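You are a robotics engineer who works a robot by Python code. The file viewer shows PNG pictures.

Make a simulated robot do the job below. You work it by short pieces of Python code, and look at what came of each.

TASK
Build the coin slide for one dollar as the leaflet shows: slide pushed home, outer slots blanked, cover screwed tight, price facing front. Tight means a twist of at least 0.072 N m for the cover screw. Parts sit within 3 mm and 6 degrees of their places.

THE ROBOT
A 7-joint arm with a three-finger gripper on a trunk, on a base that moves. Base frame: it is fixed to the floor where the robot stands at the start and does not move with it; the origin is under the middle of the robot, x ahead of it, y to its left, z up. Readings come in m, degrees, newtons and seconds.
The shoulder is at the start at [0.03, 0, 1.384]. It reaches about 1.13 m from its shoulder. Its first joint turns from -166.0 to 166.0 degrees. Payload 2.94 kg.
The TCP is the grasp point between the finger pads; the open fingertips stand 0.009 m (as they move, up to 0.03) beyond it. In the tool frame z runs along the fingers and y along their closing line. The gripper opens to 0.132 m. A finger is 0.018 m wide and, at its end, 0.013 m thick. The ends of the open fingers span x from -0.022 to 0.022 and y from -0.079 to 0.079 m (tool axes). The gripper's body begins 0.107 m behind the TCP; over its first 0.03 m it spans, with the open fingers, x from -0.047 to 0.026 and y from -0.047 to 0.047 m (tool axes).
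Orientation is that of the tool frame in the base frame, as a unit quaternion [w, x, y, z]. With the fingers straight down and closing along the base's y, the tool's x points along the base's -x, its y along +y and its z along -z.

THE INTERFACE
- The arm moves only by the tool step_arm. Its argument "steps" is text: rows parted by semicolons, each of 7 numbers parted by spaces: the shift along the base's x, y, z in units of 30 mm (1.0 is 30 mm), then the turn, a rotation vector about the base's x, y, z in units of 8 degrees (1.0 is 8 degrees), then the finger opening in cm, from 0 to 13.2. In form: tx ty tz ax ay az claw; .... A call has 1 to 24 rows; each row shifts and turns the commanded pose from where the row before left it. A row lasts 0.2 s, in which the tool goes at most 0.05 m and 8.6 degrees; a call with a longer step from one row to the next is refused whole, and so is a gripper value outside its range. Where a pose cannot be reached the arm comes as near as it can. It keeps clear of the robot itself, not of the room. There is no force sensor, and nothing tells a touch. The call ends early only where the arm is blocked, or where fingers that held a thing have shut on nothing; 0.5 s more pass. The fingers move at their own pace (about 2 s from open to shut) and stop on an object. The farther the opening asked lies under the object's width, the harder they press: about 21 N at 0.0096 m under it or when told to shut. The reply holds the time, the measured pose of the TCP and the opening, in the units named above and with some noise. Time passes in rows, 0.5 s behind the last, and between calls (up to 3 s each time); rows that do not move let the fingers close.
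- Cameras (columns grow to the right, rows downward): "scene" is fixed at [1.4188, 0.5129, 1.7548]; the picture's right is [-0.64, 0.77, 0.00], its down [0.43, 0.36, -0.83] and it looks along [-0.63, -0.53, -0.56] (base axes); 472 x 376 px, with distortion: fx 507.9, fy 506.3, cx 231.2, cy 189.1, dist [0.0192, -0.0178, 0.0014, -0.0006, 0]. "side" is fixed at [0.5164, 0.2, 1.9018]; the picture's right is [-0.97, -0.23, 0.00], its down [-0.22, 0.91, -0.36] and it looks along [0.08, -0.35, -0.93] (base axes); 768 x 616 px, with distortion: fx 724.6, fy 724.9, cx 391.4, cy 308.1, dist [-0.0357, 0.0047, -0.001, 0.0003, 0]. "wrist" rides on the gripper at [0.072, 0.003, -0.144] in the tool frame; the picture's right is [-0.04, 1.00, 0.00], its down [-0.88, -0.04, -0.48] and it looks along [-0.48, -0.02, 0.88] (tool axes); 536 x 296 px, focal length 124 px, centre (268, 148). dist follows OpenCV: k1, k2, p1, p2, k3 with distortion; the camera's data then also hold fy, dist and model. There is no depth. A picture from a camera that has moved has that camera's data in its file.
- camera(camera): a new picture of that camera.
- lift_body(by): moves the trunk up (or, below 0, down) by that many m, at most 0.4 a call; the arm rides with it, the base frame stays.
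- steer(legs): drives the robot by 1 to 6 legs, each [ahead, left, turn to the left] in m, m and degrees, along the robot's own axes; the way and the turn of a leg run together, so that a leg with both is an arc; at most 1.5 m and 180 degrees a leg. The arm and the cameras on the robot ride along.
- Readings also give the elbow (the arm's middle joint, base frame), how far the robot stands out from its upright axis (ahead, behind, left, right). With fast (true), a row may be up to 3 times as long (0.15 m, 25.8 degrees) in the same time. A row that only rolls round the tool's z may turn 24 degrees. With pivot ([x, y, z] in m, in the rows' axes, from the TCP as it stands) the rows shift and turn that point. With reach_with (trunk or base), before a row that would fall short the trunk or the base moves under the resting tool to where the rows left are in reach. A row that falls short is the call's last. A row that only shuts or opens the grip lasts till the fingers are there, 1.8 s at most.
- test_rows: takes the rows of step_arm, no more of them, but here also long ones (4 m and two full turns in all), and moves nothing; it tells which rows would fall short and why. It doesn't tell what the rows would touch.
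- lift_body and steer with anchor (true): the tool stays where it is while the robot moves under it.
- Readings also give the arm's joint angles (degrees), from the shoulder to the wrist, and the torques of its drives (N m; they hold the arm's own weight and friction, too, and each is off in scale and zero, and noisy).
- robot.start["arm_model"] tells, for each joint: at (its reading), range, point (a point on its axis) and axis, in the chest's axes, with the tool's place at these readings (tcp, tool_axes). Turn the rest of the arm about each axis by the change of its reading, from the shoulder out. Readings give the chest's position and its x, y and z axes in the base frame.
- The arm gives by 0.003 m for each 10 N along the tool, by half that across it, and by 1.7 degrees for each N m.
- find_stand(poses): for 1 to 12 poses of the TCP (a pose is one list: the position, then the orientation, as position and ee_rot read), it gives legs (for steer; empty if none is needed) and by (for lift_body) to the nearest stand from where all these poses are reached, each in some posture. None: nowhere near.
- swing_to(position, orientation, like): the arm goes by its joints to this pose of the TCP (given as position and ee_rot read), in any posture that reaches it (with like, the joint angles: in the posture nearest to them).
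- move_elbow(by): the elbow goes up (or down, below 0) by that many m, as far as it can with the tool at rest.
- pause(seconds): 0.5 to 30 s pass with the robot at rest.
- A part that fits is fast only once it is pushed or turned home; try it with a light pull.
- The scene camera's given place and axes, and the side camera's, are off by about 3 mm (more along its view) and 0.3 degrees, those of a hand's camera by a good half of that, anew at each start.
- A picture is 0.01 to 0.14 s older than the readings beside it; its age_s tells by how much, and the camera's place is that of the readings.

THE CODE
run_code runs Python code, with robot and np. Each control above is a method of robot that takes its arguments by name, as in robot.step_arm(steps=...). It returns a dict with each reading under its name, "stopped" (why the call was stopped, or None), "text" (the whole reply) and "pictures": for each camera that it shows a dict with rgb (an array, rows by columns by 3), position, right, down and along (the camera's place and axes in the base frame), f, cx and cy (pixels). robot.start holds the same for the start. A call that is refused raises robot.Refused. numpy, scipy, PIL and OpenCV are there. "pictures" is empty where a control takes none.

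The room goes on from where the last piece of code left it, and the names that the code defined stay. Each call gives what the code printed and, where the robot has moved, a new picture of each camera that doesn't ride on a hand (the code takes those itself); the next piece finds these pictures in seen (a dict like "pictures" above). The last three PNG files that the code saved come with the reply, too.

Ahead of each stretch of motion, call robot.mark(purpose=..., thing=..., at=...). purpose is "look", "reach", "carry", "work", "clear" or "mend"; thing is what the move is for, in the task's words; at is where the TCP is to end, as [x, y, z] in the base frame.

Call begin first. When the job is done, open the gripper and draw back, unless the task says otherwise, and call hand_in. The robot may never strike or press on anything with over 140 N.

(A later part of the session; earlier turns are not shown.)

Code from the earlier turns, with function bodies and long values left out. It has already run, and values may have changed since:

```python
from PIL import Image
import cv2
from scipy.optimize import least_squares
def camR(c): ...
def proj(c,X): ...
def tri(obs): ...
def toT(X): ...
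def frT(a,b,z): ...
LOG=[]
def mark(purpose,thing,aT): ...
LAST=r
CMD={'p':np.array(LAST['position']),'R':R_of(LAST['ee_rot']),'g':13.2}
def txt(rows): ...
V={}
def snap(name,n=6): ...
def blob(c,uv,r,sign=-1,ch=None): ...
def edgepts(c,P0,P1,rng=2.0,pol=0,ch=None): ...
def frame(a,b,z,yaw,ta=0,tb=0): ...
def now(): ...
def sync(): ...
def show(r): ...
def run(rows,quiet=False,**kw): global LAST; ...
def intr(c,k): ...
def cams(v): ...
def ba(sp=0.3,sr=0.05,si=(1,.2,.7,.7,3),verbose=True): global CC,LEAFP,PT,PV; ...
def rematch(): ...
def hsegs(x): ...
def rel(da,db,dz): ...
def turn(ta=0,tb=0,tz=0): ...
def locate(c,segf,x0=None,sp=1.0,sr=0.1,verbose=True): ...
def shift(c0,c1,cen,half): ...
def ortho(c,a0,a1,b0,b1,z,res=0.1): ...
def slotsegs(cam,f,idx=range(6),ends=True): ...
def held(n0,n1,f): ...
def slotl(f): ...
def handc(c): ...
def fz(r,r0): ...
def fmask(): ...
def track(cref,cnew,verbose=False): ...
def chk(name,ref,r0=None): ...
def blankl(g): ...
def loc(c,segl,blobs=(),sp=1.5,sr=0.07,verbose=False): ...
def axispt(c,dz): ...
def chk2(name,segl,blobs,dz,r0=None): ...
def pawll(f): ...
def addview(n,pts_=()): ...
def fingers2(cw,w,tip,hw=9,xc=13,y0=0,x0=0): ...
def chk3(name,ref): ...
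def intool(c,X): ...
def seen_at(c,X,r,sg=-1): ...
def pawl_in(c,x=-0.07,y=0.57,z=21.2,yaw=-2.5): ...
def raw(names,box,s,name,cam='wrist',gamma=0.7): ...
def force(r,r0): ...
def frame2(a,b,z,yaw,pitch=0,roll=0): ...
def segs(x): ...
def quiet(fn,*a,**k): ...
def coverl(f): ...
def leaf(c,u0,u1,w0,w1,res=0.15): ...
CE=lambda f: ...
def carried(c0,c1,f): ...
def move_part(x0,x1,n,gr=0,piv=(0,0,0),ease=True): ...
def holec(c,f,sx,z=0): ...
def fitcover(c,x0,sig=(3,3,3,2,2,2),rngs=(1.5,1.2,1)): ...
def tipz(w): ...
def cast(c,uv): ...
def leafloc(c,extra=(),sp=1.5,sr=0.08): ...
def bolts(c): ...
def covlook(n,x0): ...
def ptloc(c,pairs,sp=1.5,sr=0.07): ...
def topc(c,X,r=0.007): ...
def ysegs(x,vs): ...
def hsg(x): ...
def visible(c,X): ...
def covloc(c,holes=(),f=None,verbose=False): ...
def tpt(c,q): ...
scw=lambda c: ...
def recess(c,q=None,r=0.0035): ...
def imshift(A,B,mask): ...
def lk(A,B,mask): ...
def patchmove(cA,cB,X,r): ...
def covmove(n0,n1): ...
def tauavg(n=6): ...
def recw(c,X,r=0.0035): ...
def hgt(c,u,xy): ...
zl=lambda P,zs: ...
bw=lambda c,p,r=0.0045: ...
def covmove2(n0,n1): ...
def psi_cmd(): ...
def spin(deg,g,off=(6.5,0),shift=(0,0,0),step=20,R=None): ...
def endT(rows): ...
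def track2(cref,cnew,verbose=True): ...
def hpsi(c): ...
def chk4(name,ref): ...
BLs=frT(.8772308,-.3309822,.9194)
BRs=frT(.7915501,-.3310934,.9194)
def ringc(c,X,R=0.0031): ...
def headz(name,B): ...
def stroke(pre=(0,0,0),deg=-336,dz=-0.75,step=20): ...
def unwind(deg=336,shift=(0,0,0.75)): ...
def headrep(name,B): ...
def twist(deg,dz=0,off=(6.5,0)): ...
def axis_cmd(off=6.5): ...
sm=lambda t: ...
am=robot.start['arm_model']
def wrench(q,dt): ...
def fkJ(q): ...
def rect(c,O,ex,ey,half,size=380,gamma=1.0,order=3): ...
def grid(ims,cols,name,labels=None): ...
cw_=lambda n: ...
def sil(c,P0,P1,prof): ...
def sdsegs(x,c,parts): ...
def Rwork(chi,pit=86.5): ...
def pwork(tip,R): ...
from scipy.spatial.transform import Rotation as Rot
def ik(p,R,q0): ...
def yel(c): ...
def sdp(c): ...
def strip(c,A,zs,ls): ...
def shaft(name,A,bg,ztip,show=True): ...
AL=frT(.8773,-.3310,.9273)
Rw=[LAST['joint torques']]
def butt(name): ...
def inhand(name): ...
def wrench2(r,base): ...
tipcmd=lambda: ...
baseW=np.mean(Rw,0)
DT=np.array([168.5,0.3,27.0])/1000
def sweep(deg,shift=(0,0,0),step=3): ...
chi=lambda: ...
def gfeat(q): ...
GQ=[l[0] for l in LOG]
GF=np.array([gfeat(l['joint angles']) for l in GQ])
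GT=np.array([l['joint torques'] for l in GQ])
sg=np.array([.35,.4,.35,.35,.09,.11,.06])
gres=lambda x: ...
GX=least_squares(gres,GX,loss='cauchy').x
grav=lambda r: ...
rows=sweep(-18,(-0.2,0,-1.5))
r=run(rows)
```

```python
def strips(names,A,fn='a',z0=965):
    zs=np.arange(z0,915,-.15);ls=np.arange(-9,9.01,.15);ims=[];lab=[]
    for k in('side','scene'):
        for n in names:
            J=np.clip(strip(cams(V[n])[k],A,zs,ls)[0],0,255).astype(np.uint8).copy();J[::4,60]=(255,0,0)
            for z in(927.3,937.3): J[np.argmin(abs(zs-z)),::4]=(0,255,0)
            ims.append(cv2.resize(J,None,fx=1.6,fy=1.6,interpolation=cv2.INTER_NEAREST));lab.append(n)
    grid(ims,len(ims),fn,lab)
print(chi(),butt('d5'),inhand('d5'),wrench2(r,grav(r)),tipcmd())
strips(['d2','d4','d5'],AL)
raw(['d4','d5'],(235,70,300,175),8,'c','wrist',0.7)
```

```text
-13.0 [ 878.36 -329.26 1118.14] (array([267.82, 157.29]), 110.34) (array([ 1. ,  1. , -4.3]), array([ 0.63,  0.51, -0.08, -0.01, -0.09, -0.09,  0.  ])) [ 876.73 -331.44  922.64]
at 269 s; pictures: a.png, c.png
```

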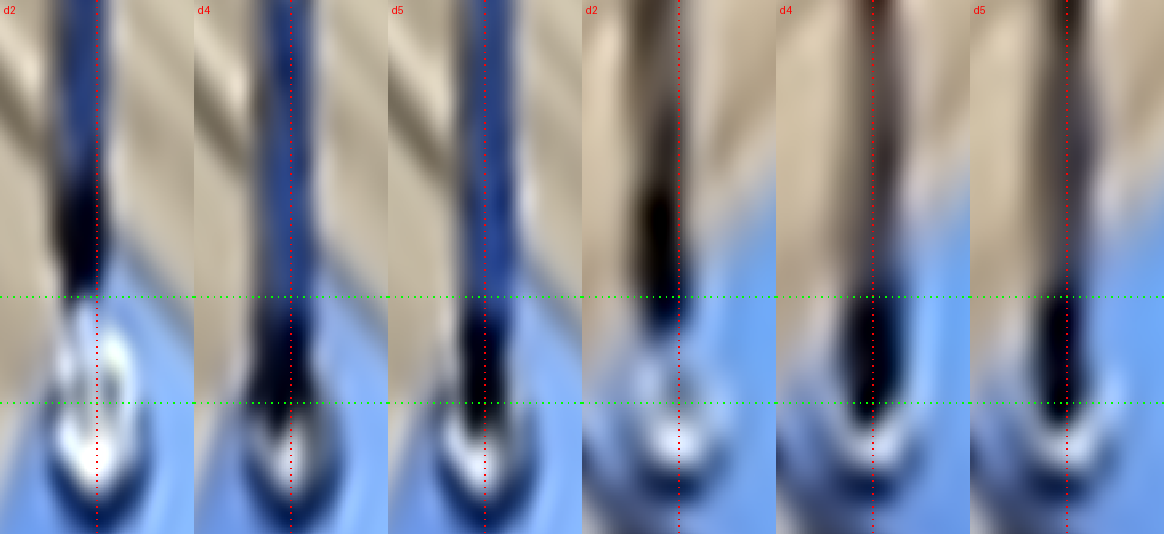

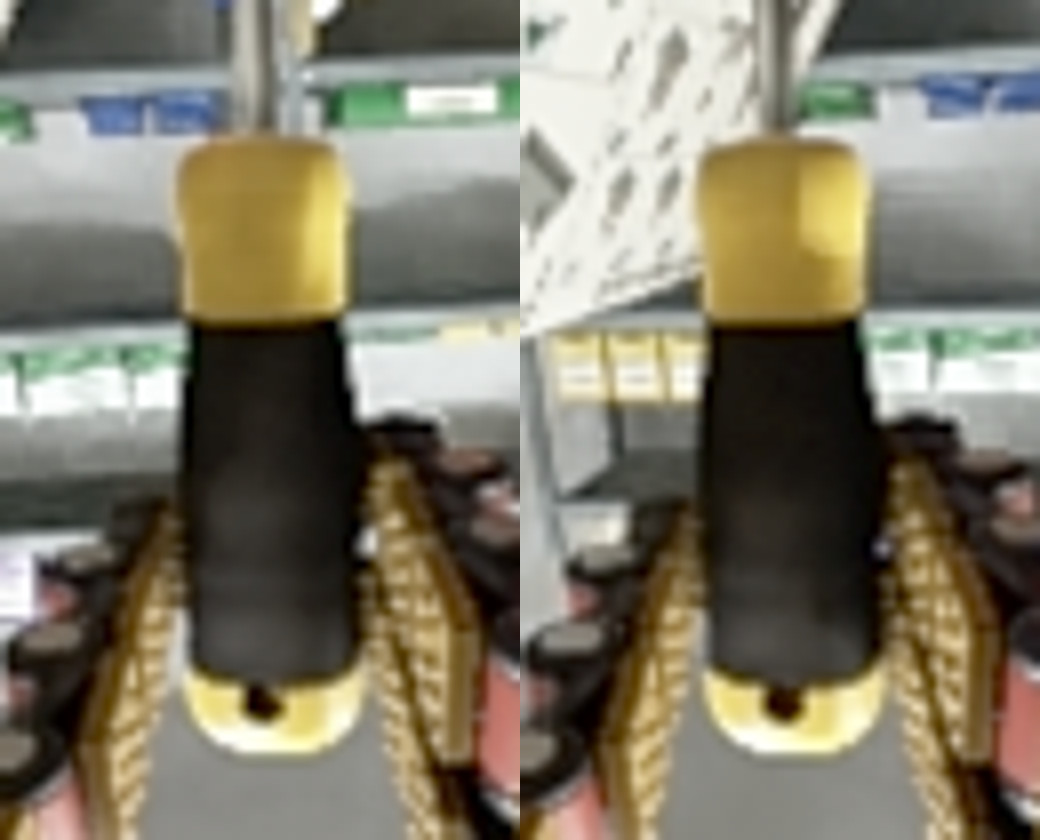

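```python
rows=sweep(-20,(-0.3,-0.4,-1.0));mark('work','cover screw',endT(rows));r=run(rows)
v=snap('d6');print(chi(),butt('d6'),inhand('d6'),wrench2(r,grav(r)),tipcmd())
strips(['d4','d5','d6'],AL)
raw(['d5','d6'],(235,70,300,175),8,'c','wrist',0.7)
```

```text
t 270.6 hand [ 861.99 -321.5  1094.75] psi -28.60 zaxis [ 0.8373 -0.5441 -0.0525] w 0.0333 stop None
   q [ -6.8  31.7  62.4  80.3  29.7 -82.3  -2.8] tau [  1.35 -19.32 -12.33  -0.8   -0.11   0.26   0.1 ]
   hand-cmd mm [-0.32  1.5   3.28] deg [-0.46 -0.29 -0.  ]  hand-read [0.6 0.1 2.1]
-33.0 [ 878.4  -329.67 1116.98] (array([267.95, 157.48]), 110.42) (array([  1.3,  -0.1, -10.7]), array([ 1.  , -0.92, -0.44,  0.91, -0.16,  0.17, -0.01])) [ 876.43 -331.84  921.64]
at 271 s; pictures: scene, side, a.png, c.png
```

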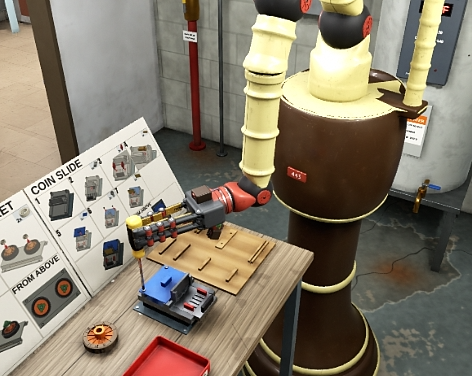

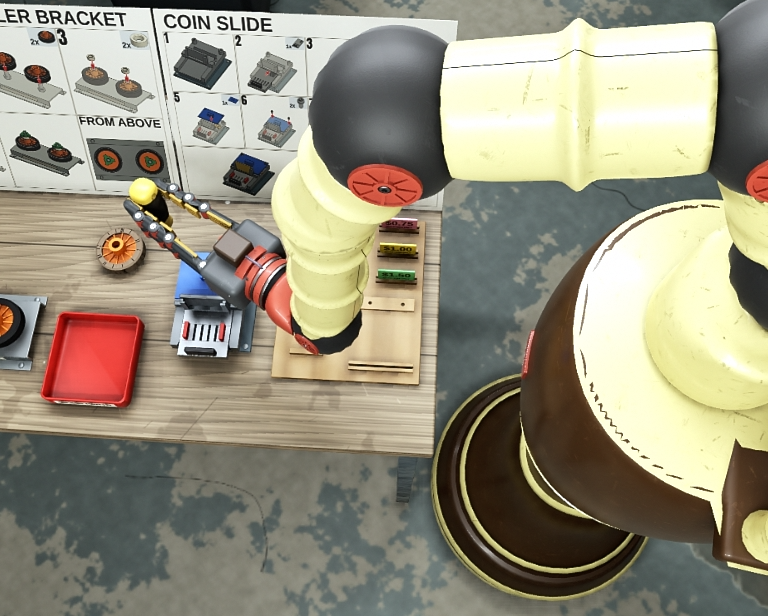

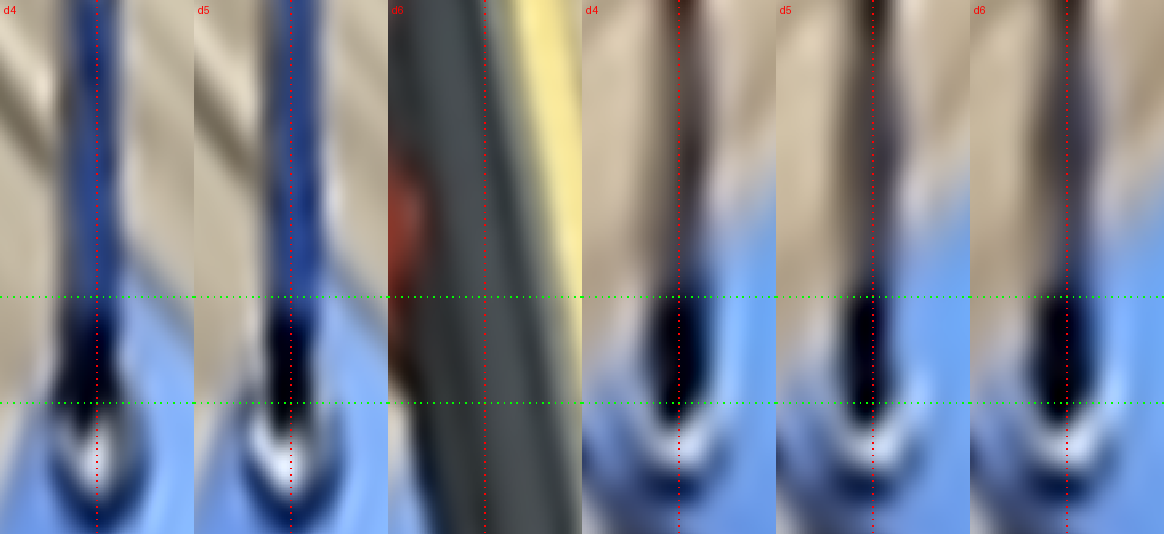

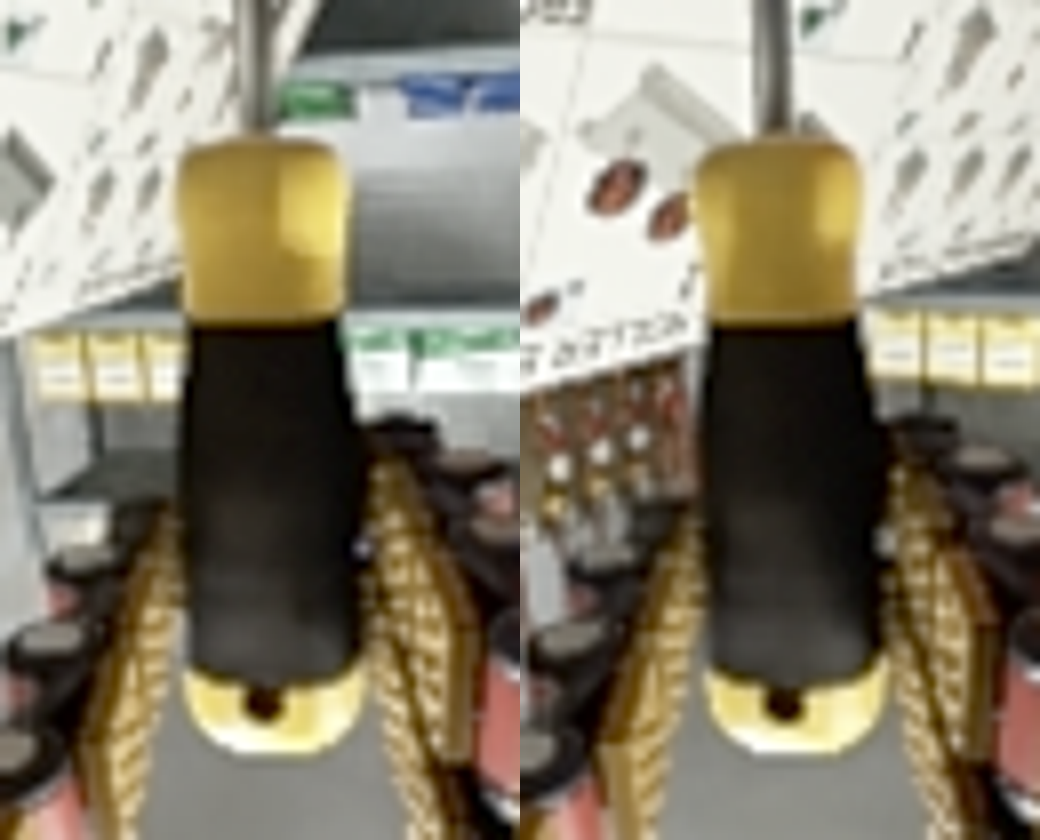

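```python
def twistN(r,n=1):
    q=r['joint angles'];p,ax,pt=fkJ(q);p=p+CMD['R'].apply(DT);A=np.c_[np.cross(ax,p-pt),-ax[:,2]];w=1/np.hypot(sg/np.sqrt(n),[.4,.6,.5,.4,.02,.1,.01]);dt=np.array(r['joint torques'])-grav(r)
    F=np.linalg.lstsq(A*w[:,None],dt*w,rcond=None)[0];sd=np.sqrt(np.linalg.inv((A*w[:,None]).T@(A*w[:,None]))[3,3])
    return 'F',toT(F[:3]).round(2),'cw twist %.3f +- %.3f'%(F[3],sd),(dt-A@F).round(2)
def hold(n):
    T=[]
    for i in range(n): rr=robot.pause(seconds=0.5);T.append(rr['joint torques'])
    T=np.array(T)
    for sl in(slice(0,n//2),slice(n//2,n),slice(0,n)):
        r2=dict(rr);r2['joint torques']=T[sl].mean(0);print(T[sl].mean(0).round(3),*twistN(r2,len(T[sl])))
    return T
T=hold(20)
v=snap('d7');print(chi(),butt('d7'),inhand('d7'))
```

```text
[  0.319 -19.531 -12.467  -1.742   0.183  -0.142   0.042] F [ 0.5  -0.07 -9.31] cw twist 0.032 +- 0.045 [-0.21 -0.54 -0.3  -0.03  0.    0.06 -0.  ]
[  0.686 -19.586 -12.589  -1.816   0.182  -0.235   0.01 ] F [ 0.8  -0.49 -9.35] cw twist -0.014 +- 0.045 [-0.01 -0.48 -0.24  0.08  0.    0.05 -0.  ]
[  0.502 -19.558 -12.528  -1.779   0.183  -0.189   0.026] F [ 0.65 -0.28 -9.34] cw twist 0.008 +- 0.036 [-0.11 -0.52 -0.27  0.02  0.    0.05 -0.  ]
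-33.0 [ 877.88 -329.61 1117.01] (array([267.99, 157.56]), 110.41)
at 281 s; pictures: scene, side
```

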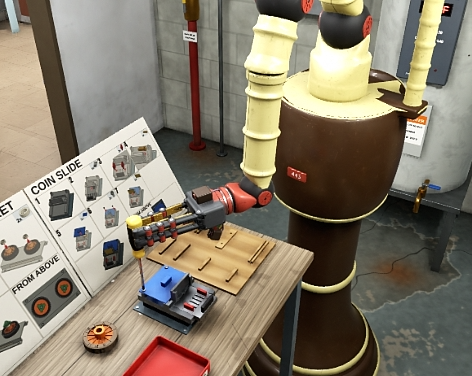

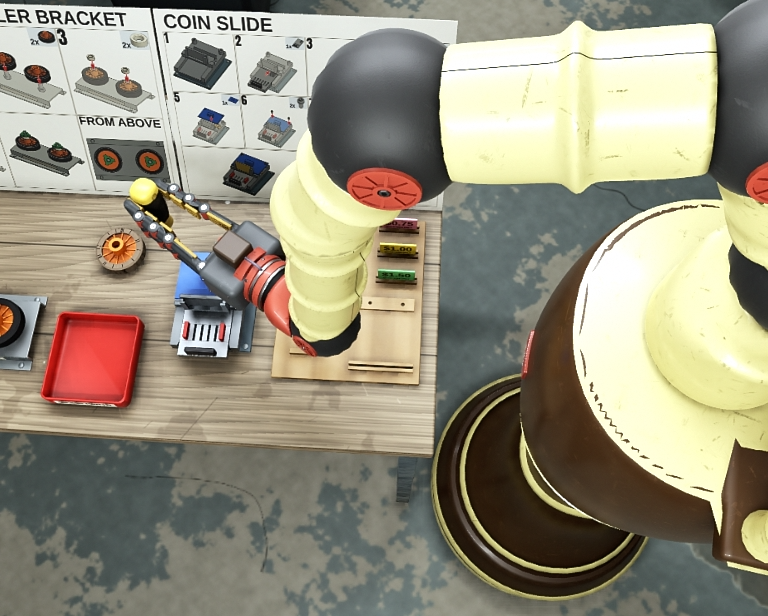

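```python
rows=sweep(-22,(0,0,0),step=4);print(robot.test_rows(steps=txt(rows))['text']);mark('work','cover screw',endT(rows));r=run(rows)
v=snap('d8');print(chi(),butt('d8'),inhand('d8'),*twistN(r),tipcmd())
strips(['d5','d6','d8'],AL)
raw(['d6','d8'],(235,70,300,175),8,'c','wrist',0.7)
```

```text
every row is in reach
t 282.5 hand [ 867.66 -317.02 1092.58] psi -54.15 zaxis [ 0.5729 -0.8177 -0.057 ] w 0.0333 stop None
   q [-16.3  38.1  56.   72.4  62.3 -80.6 -11.6] tau [  0.78 -24.87 -14.85  -3.17  -0.01  -1.24   0.01]
   hand-cmd mm [1.01 1.33 1.11] deg [-0.22 -0.1   0.02]  hand-read [ 1.9  0.5 -0.5]
-55.0 [ 877.71 -331.08 1115.49] (array([268.11, 157.65]), 110.44) F [-0.31  0.26 -4.97] cw twist 0.013 +- 0.119 [ 0.33 -0.88  0.24  0.52 -0.01  0.03  0.02] [ 876.43 -331.84  921.64]
at 283 s; pictures: scene, side, a.png, c.png
```

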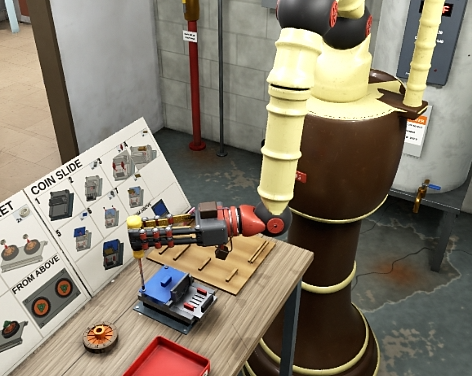

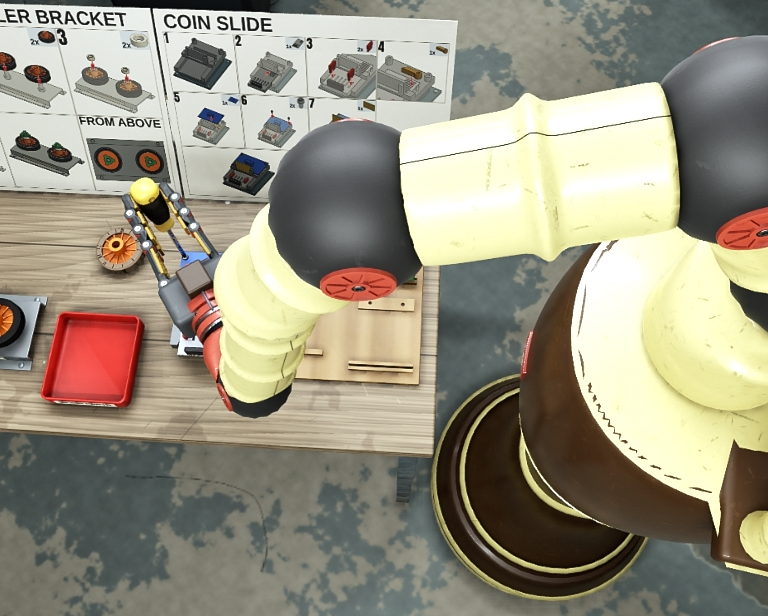

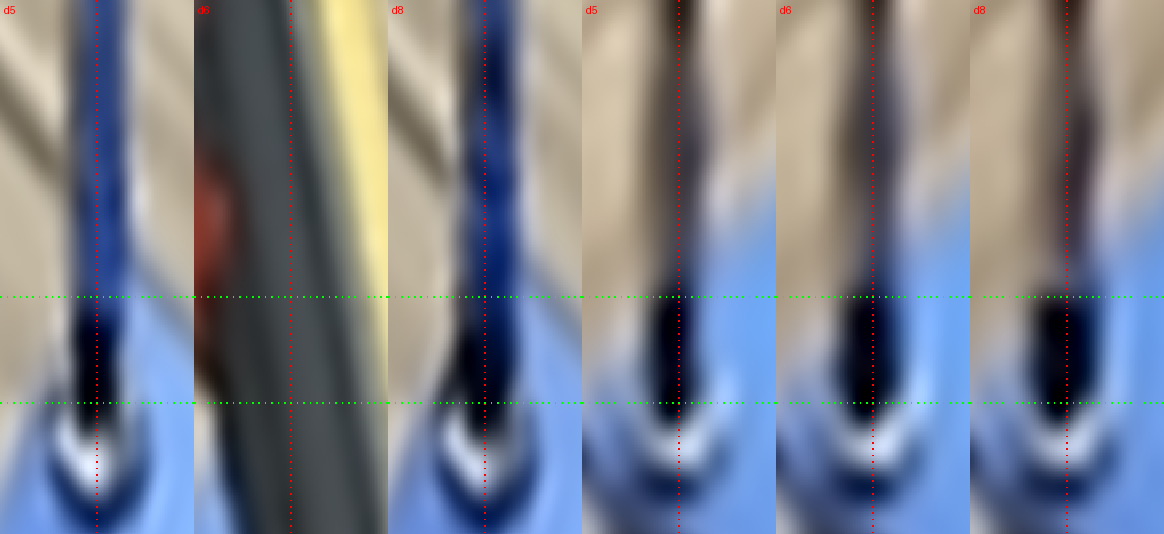

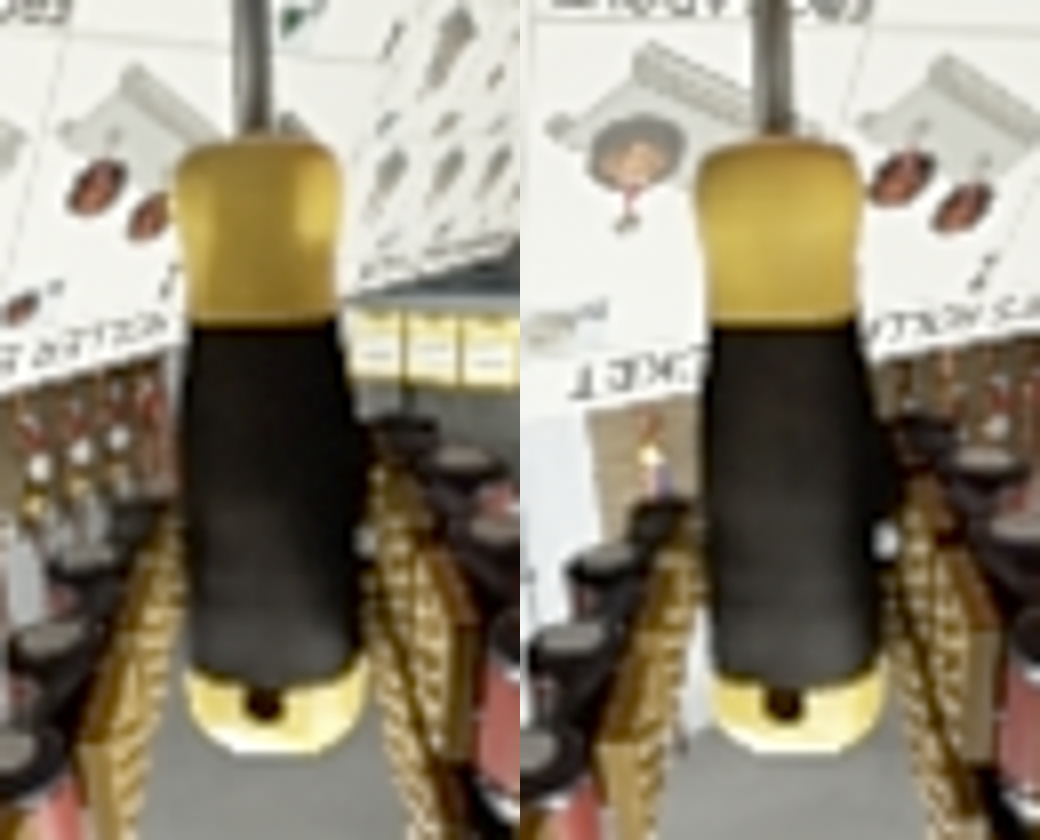

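```python
rows=np.vstack([np.r_[frT(0.2,0.3,-1.7)/1000,0,0,0,0],sweep(-20,(0,0,0),step=3)]);print(robot.test_rows(steps=txt(rows))['text']);mark('work','cover screw',endT(rows));r=run(rows)
v=snap('d9');print(chi(),butt('d9'),inhand('d9'),*twistN(r),tipcmd())
strips(['d6','d8','d9'],AL)
raw(['d8','d9'],(235,70,300,175),8,'c','wrist',0.7)
```

```text
every row is in reach
t 284.9 hand [ 872.45 -313.85 1093.32] psi -74.22 zaxis [ 0.268  -0.9618 -0.056 ] w 0.0333 stop None
   q [-19.4  47.8  47.3  61.4  85.2 -84.4 -23.1] tau [  0.17 -24.61 -15.62  -4.39   0.58   0.11   0.06]
   hand-cmd mm [0.4  1.67 3.55] deg [-0.28 -0.07  0.58]  hand-read [-0.4  0.8  0.9]
-75.0 [ 877.2  -331.35 1115.83] (array([267.96, 157.61]), 110.52) F [-0.08  1.63 -9.26] cw twist 0.405 +- 0.122 [ 0.26  0.12 -0.92 -0.17  0.01  0.08 -0.03] [ 876.63 -331.54  919.94]
at 285 s; pictures: scene, side, a.png, c.png
```

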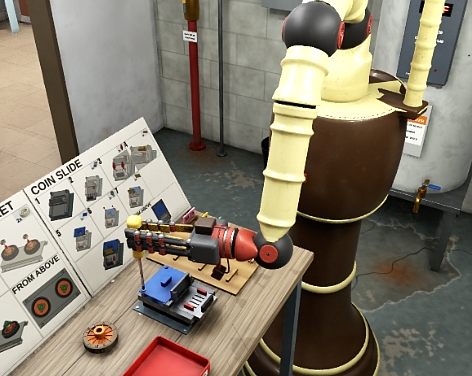

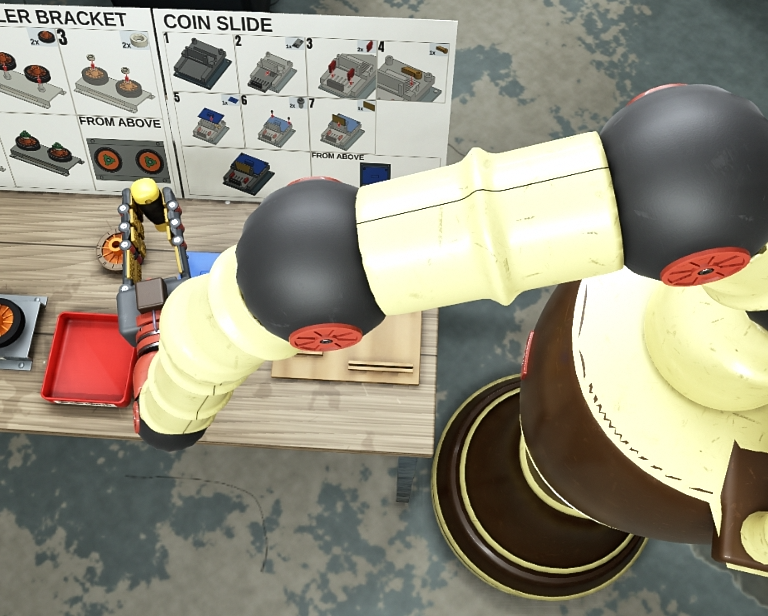

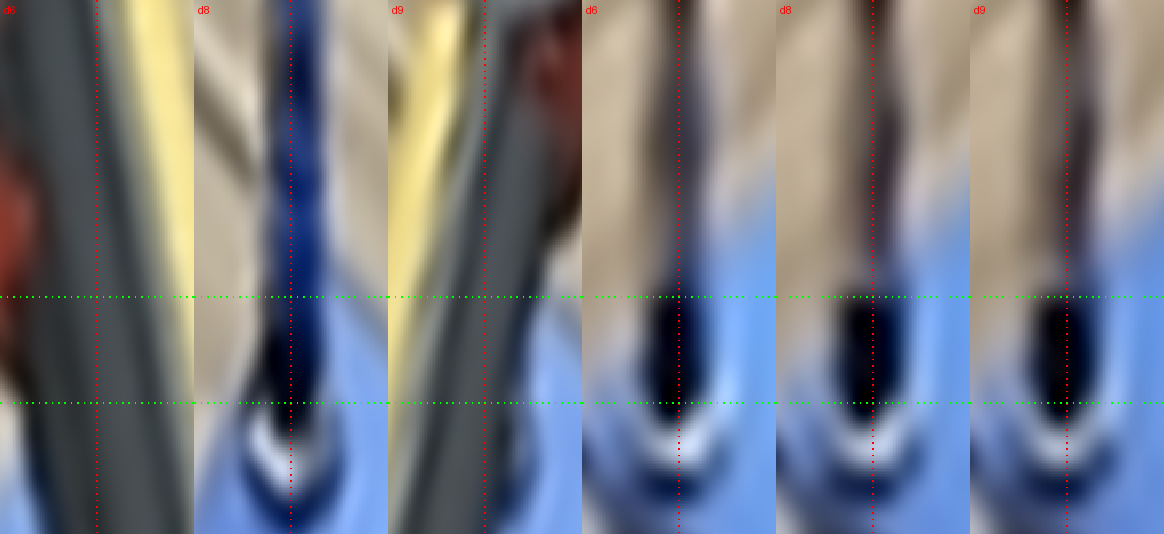

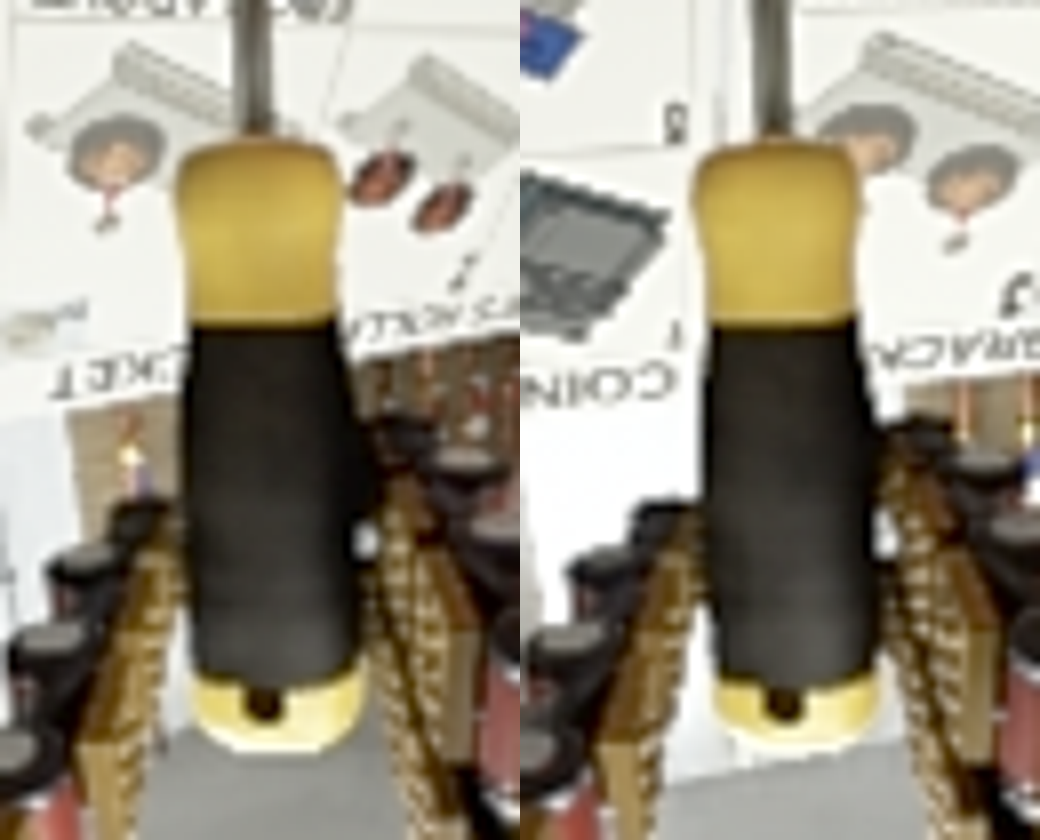

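```python
T=hold(16)
v=snap('d10');print(chi(),butt('d10'),inhand('d10'));show(LAST)
```

```text
[  0.641 -25.225 -14.948  -4.414   0.358  -0.032  -0.021] F [-0.35  0.65 -9.07] cw twist 0.116 +- 0.058 [ 0.32 -0.55 -0.43 -0.38  0.    0.08 -0.01]
[  0.641 -25.269 -15.07   -4.395   0.374  -0.035   0.044] F [ 0.    0.64 -9.19] cw twist 0.221 +- 0.058 [ 0.27 -0.51 -0.39 -0.2   0.    0.07 -0.01]
[  0.641 -25.247 -15.009  -4.404   0.366  -0.034   0.011] F [-0.19  0.64 -9.13] cw twist 0.165 +- 0.050 [ 0.3  -0.53 -0.42 -0.3   0.    0.08 -0.  ]
-75.0 [ 877.64 -331.17 1115.8 ] (array([267.93, 157.6 ]), 110.52)
t 284.9 hand [ 872.95 -314.06 1093.24] psi -75.16 zaxis [ 0.2653 -0.9626 -0.0546] w 0.0333 stop None
   q [-19.4  47.8  47.3  61.4  85.2 -84.4 -23.1] tau [  0.17 -24.61 -15.62  -4.39   0.58   0.11   0.06]
   hand-cmd mm [0.89 1.46 3.46] deg [-0.35 -0.13  0.41]  hand-read [0.1 0.7 0.8]
at 293 s; pictures: scene, side
```

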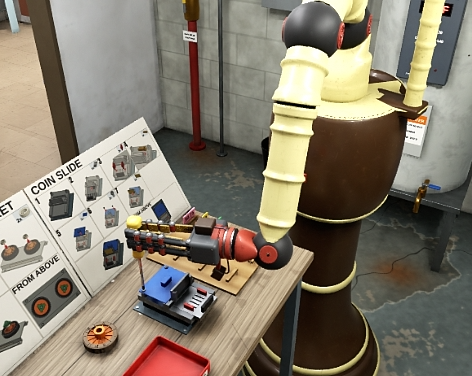

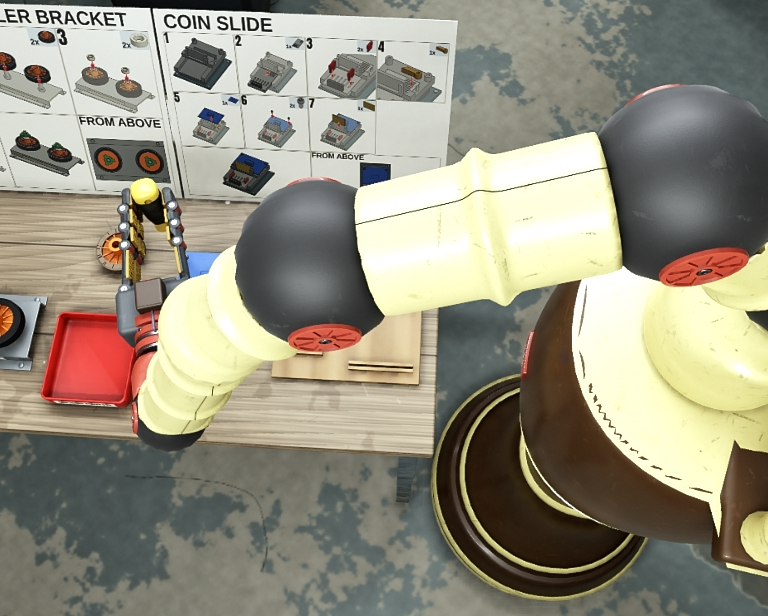

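```python
rows=sweep(-5,(0,0,0),step=2);print(robot.test_rows(steps=txt(rows))['text']);mark('work','cover screw',endT(rows));r=run(rows);print(*twistN(r))
T=hold(14)
v=snap('d11');print(chi(),butt('d11'),inhand('d11'))
strips(['d8','d9','d11'],AL)
raw(['d9','d11'],(235,70,300,175),8,'c','wrist',0.7)
```

```text
every row is in reach
t 294.2 hand [ 874.87 -312.94 1093.47] psi -78.72 zaxis [ 0.1847 -0.9814 -0.0523] w 0.0333 stop None
   q [-19.6  50.9  44.8  58.1  90.1 -86.7 -26. ] tau [  0.83 -25.82 -14.92  -4.37   0.57   0.04   0.  ]
   hand-cmd mm [1.4  2.24 3.69] deg [-0.5  -0.07  0.66]  hand-read [2.6 2.  2. ]
F [-0.14  0.56 -9.75] cw twist 0.307 +- 0.125 [ 0.3  -0.64 -0.23 -0.01  0.01  0.08 -0.02]
[  0.763 -25.684 -15.291  -4.804   0.503  -0.039  -0.06 ] F [-0.54  0.71 -9.26] cw twist 0.183 +- 0.063 [ 0.38 -0.32 -0.57 -0.51  0.    0.08 -0.01]
[  0.741 -25.807 -15.03   -5.047   0.463  -0.046  -0.026] F [-0.32  0.62 -9.29] cw twist 0.200 +- 0.063 [ 0.32 -0.38 -0.21 -0.65  0.    0.07 -0.01]
[  0.752 -25.746 -15.161  -4.926   0.483  -0.042  -0.043] F [-0.45  0.67 -9.27] cw twist 0.186 +- 0.054 [ 0.36 -0.36 -0.41 -0.59  0.    0.08 -0.01]
-80.0 [ 877.25 -330.61 1115.81] (array([267.92, 157.64]), 110.53)
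at 301 s; pictures: scene, side, a.png, c.png
```

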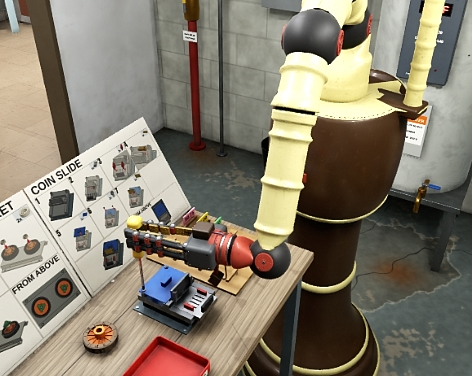

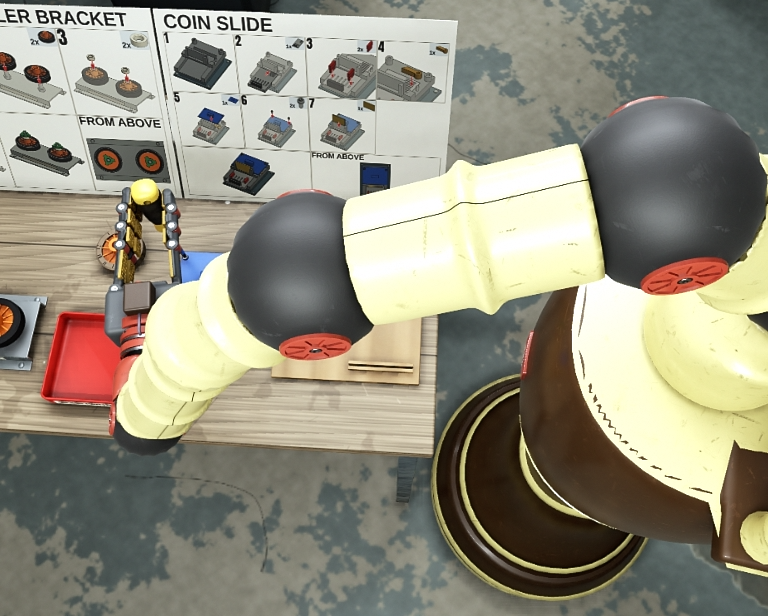

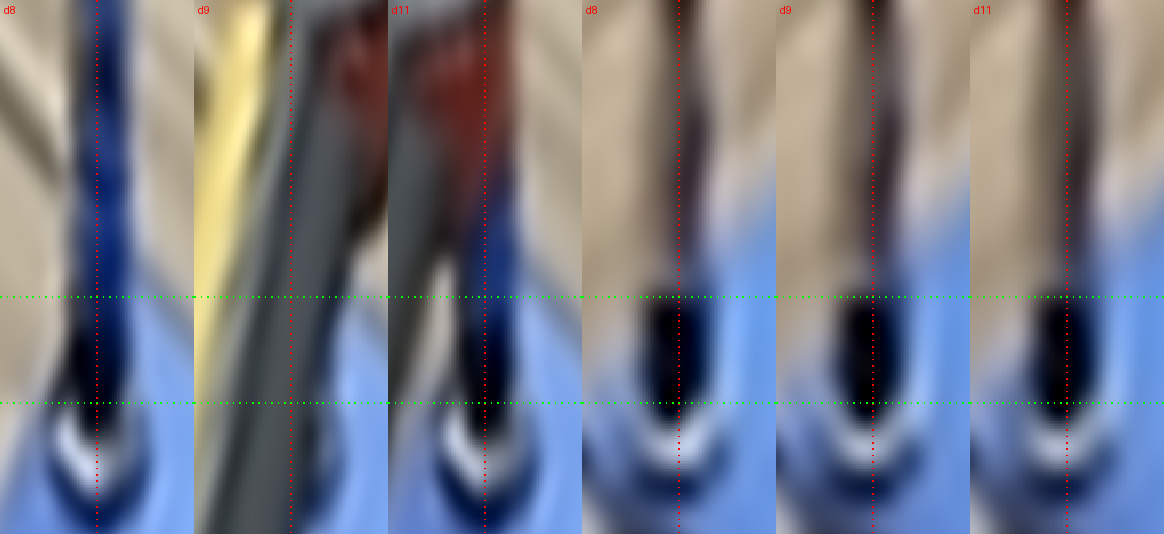

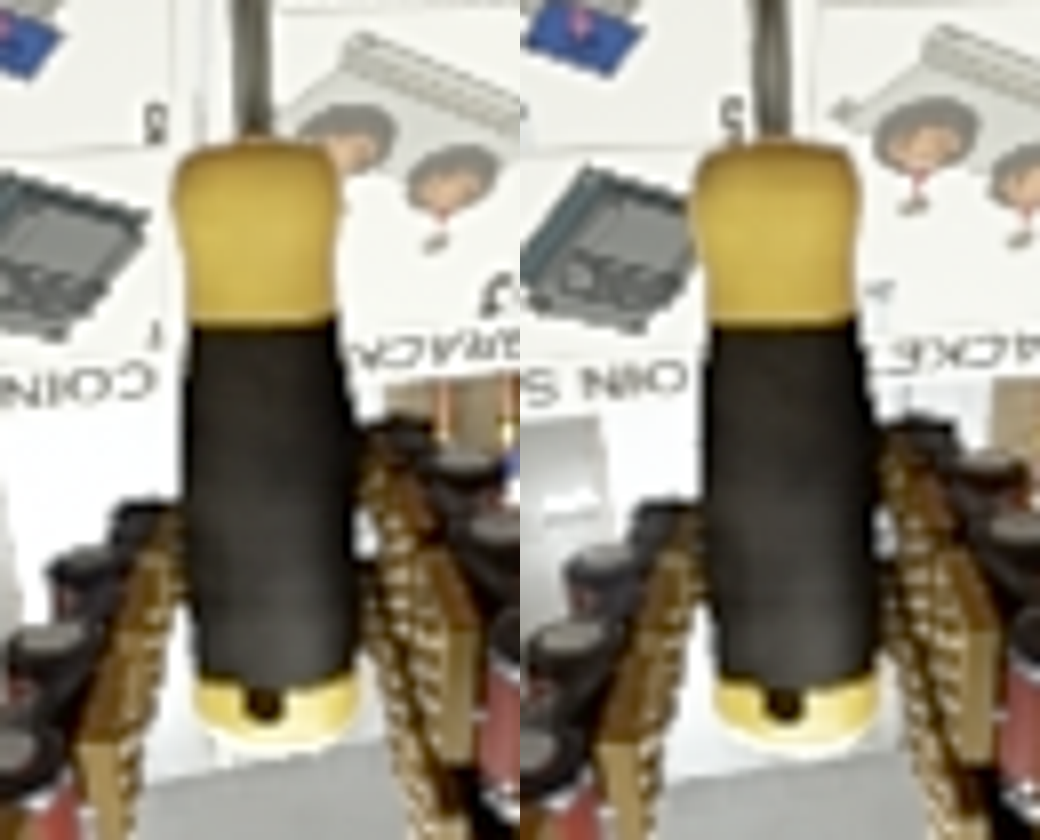

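```python
TL=T.copy()
mark('clear','cover screw',rel(0,0,15))
r=run([np.r_[0,0,0.002,0,0,0,0]]*3+[np.r_[0,0,0.003,0,0,0,0]]*3);print(*twistN(r))
TL0=hold(12)
v=snap('d12');print(chi(),butt('d12'),inhand('d12'),tipcmd())
strips(['d2','d11','d12'],AL)
```

```text
t 303.6 hand [ 873.48 -317.29 1105.45] psi -77.96 zaxis [ 0.1744 -0.9829 -0.0599] w 0.0333 stop None
   q [-19.5  48.8  44.9  59.6  90.6 -86.5 -26.5] tau [  0.83 -31.91 -18.6   -6.67  -1.07  -2.48   0.04]
   hand-cmd mm [ 0.02 -2.11  0.67] deg [-0.08  0.1   0.07]  hand-read [ 0.8 -1.9  0.5]
F [ 0.19 -0.37 -0.09] cw twist -0.001 +- 0.124 [ 0.04 -0.86  0.7   0.05 -0.    0.01  0.01]
[  0.42  -30.973 -19.525  -6.708  -1.107  -2.422   0.023] F [0.09 0.11 0.06] cw twist -0.071 +- 0.065 [-0.    0.16 -0.17  0.03  0.   -0.   -0.  ]
[  0.593 -31.198 -19.483  -6.922  -1.097  -2.487   0.045] F [ 0.23 -0.05  0.15] cw twist 0.000 +- 0.065 [ 0.02  0.03 -0.02 -0.1   0.    0.   -0.  ]
[  0.507 -31.086 -19.504  -6.815  -1.102  -2.454   0.034] F [0.15 0.03 0.11] cw twist -0.036 +- 0.056 [ 0.01  0.1  -0.1  -0.04  0.    0.   -0.  ]
-80.0 [ 876.05 -332.94 1128.24] (array([267.94, 157.62]), 110.46) [ 876.63 -331.54  934.94]
at 310 s; pictures: scene, side, a.png
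```

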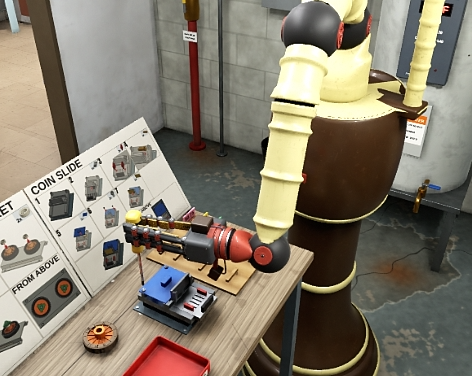

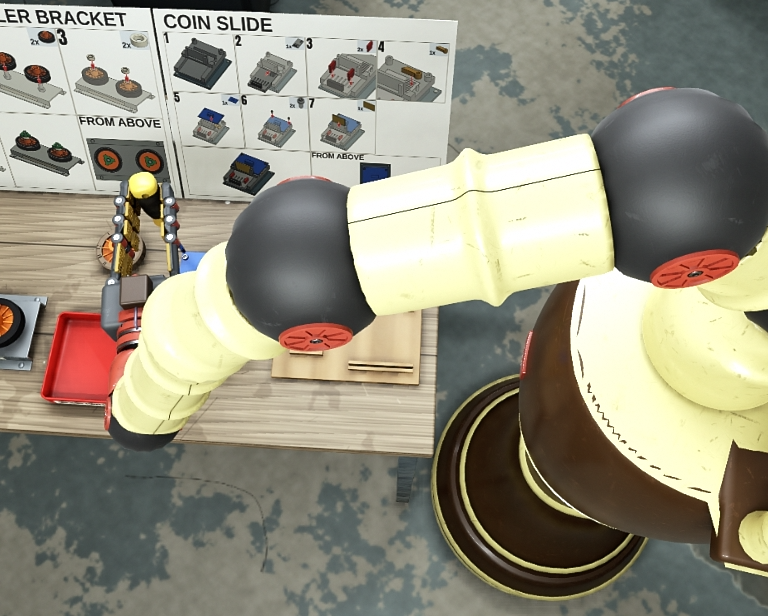

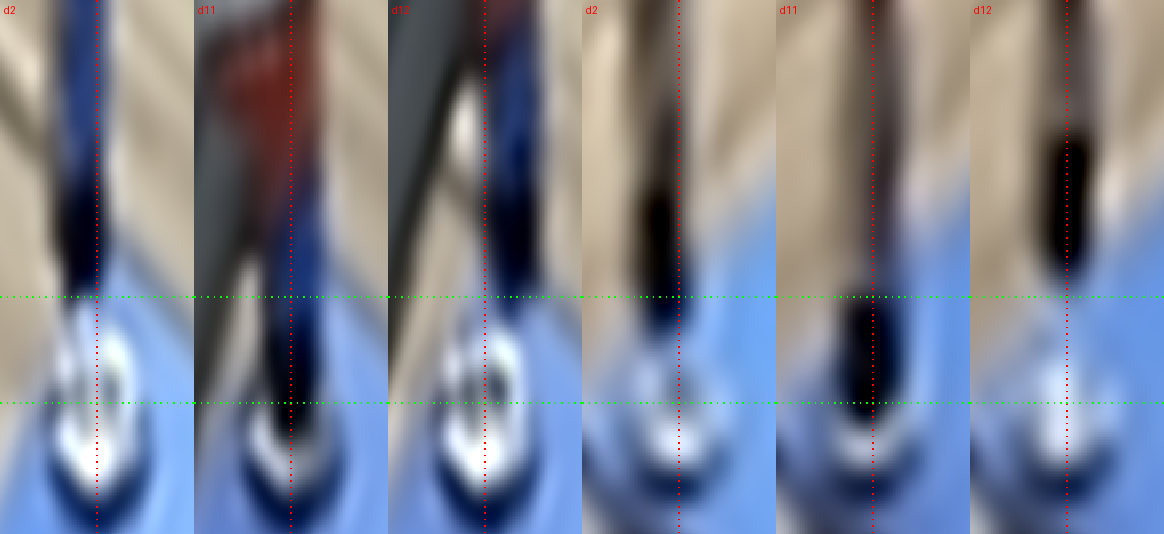

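```python
t0=tipcmd();t1=np.array([791.2,-331.2,933.0])
rows=sweep(102,step=6.5);n=len(rows);s=np.arange(n+1)/n
P=t0+np.outer(sm(s/0.85),t1-t0)*[1,1,0]+np.outer(sm(s/0.25)*9+sm((s-0.7)/0.3)*(t1[2]-t0[2]-9),[0,0,1])
rows[:,:3]+=np.array([frT(*d)/1000 for d in np.diff(P,axis=0)]);print(n,robot.test_rows(steps=txt(rows))['text'])
mark('carry','screwdriver',endT(rows));r=run(rows)
AR=frT(.7915,-.3310,.9273)
v=snap('e0');print(chi(),butt('e0'),inhand('e0'),*twistN(r),tipcmd())
strips(['d2','e0'],AR,z0=985)
try: d=shaft('e0',AR,'d2',933,False)
except Exception as e: print(e)
print(headz('d2',BRs),headz('e0',BLs))
grid([np.array(Image.fromarray(V[n]['side']['rgb']).crop((179,250,192,263)).resize((380,380),Image.BICUBIC)) for n in('d1','e0')],2,'b',['before','after'])
```

```text
17 every row is in reach
t 314.1 hand [ 776.14 -336.82 1103.96] psi 20.20 zaxis [ 0.9232  0.3789 -0.0645] w 0.0333 stop None
   q [ 32.5  30.1  61.9  81.7 -65.6 -83.9   5.7] tau [ -0.58 -24.02 -16.13  -3.65   0.54  -2.89   0.05]
   hand-cmd mm [0.28 0.88 1.12] deg [0.06 0.24 0.31]  hand-read [0.1 1.2 0.3]
22.0 [ 793.02 -329.68 1127.66] (array([268.07, 157.76]), 110.45) F [ 2.15  1.09 -0.94] cw twist 0.079 +- 0.119 [-0.16 -0.57 -0.01  0.09  0.    0.04  0.  ] [ 791.2 -331.2  933. ]
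side [[-0.11, 5.98], [-0.43, 5.14], [-0.74, 5.09]]
scene [[-0.55, 5.63], [-0.53, 4.03], [7.5, 1.52]]
offset a,b at tip+11,+30,+50 [[0.37, -0.41], [0.61, -0.19], [-3.19, 7.1]]
(np.float64(927.89), array([0.19, 0.11])) (np.float64(927.53), array([0.06, 0.04]))
at 314 s; pictures: scene, side, a.png, b.png
```

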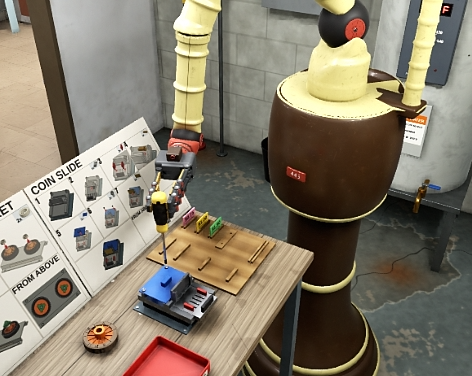

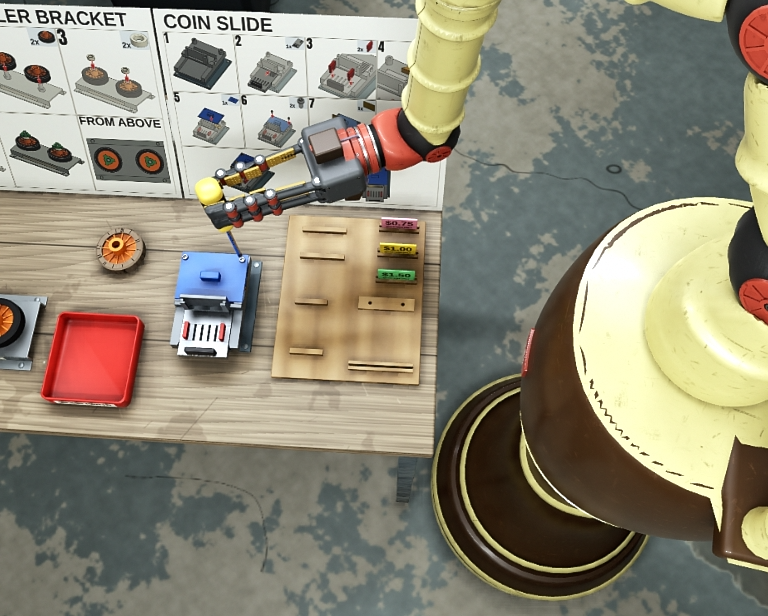

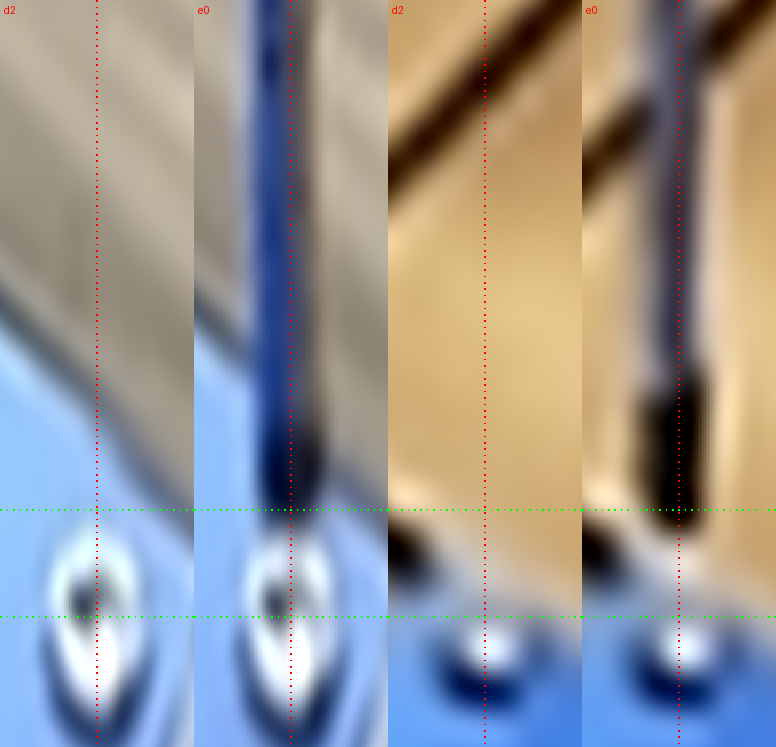

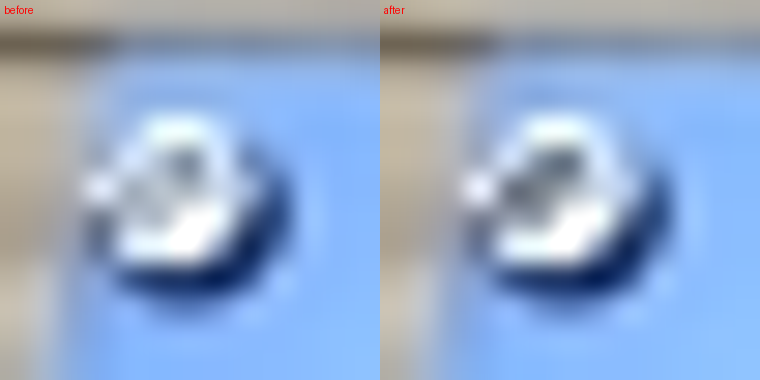

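```python
mark('work','cover screw',rel(-0.2,0.2,-9.5))
r=run([np.r_[frT(-0.0001,0.0001,-0.0015),0,0,0,0]]*2+[np.r_[0,0,-0.0011,0,0,0,0]]*6)
v=snap('e1');print(chi(),butt('e1'),inhand('e1'),*twistN(r),tipcmd())
strips(['d2','e0','e1'],AR)
```

```text
t 316.2 hand [ 776.78 -338.81 1095.74] psi 23.83 zaxis [ 0.9237  0.3778 -0.0634] w 0.0333 stop None
   q [ 32.5  31.5  62.   80.6 -65.5 -84.    5.1] tau [  0.69 -21.64 -14.88  -3.24   0.28  -1.88   0.11]
   hand-cmd mm [ 1.12 -1.31  2.5 ] deg [-0.14  0.09  0.25]  hand-read [ 1.5 -0.4  2.1]
22.0 [ 793.25 -328.98 1117.2 ] (array([268.06, 157.75]), 110.45) F [-0.26  0.28 -2.86] cw twist 0.001 +- 0.119 [ 0.3   0.39 -0.53 -0.7  -0.02  0.05  0.04] [ 791.  -331.   923.4]
at 316 s; pictures: scene, side, a.png
```

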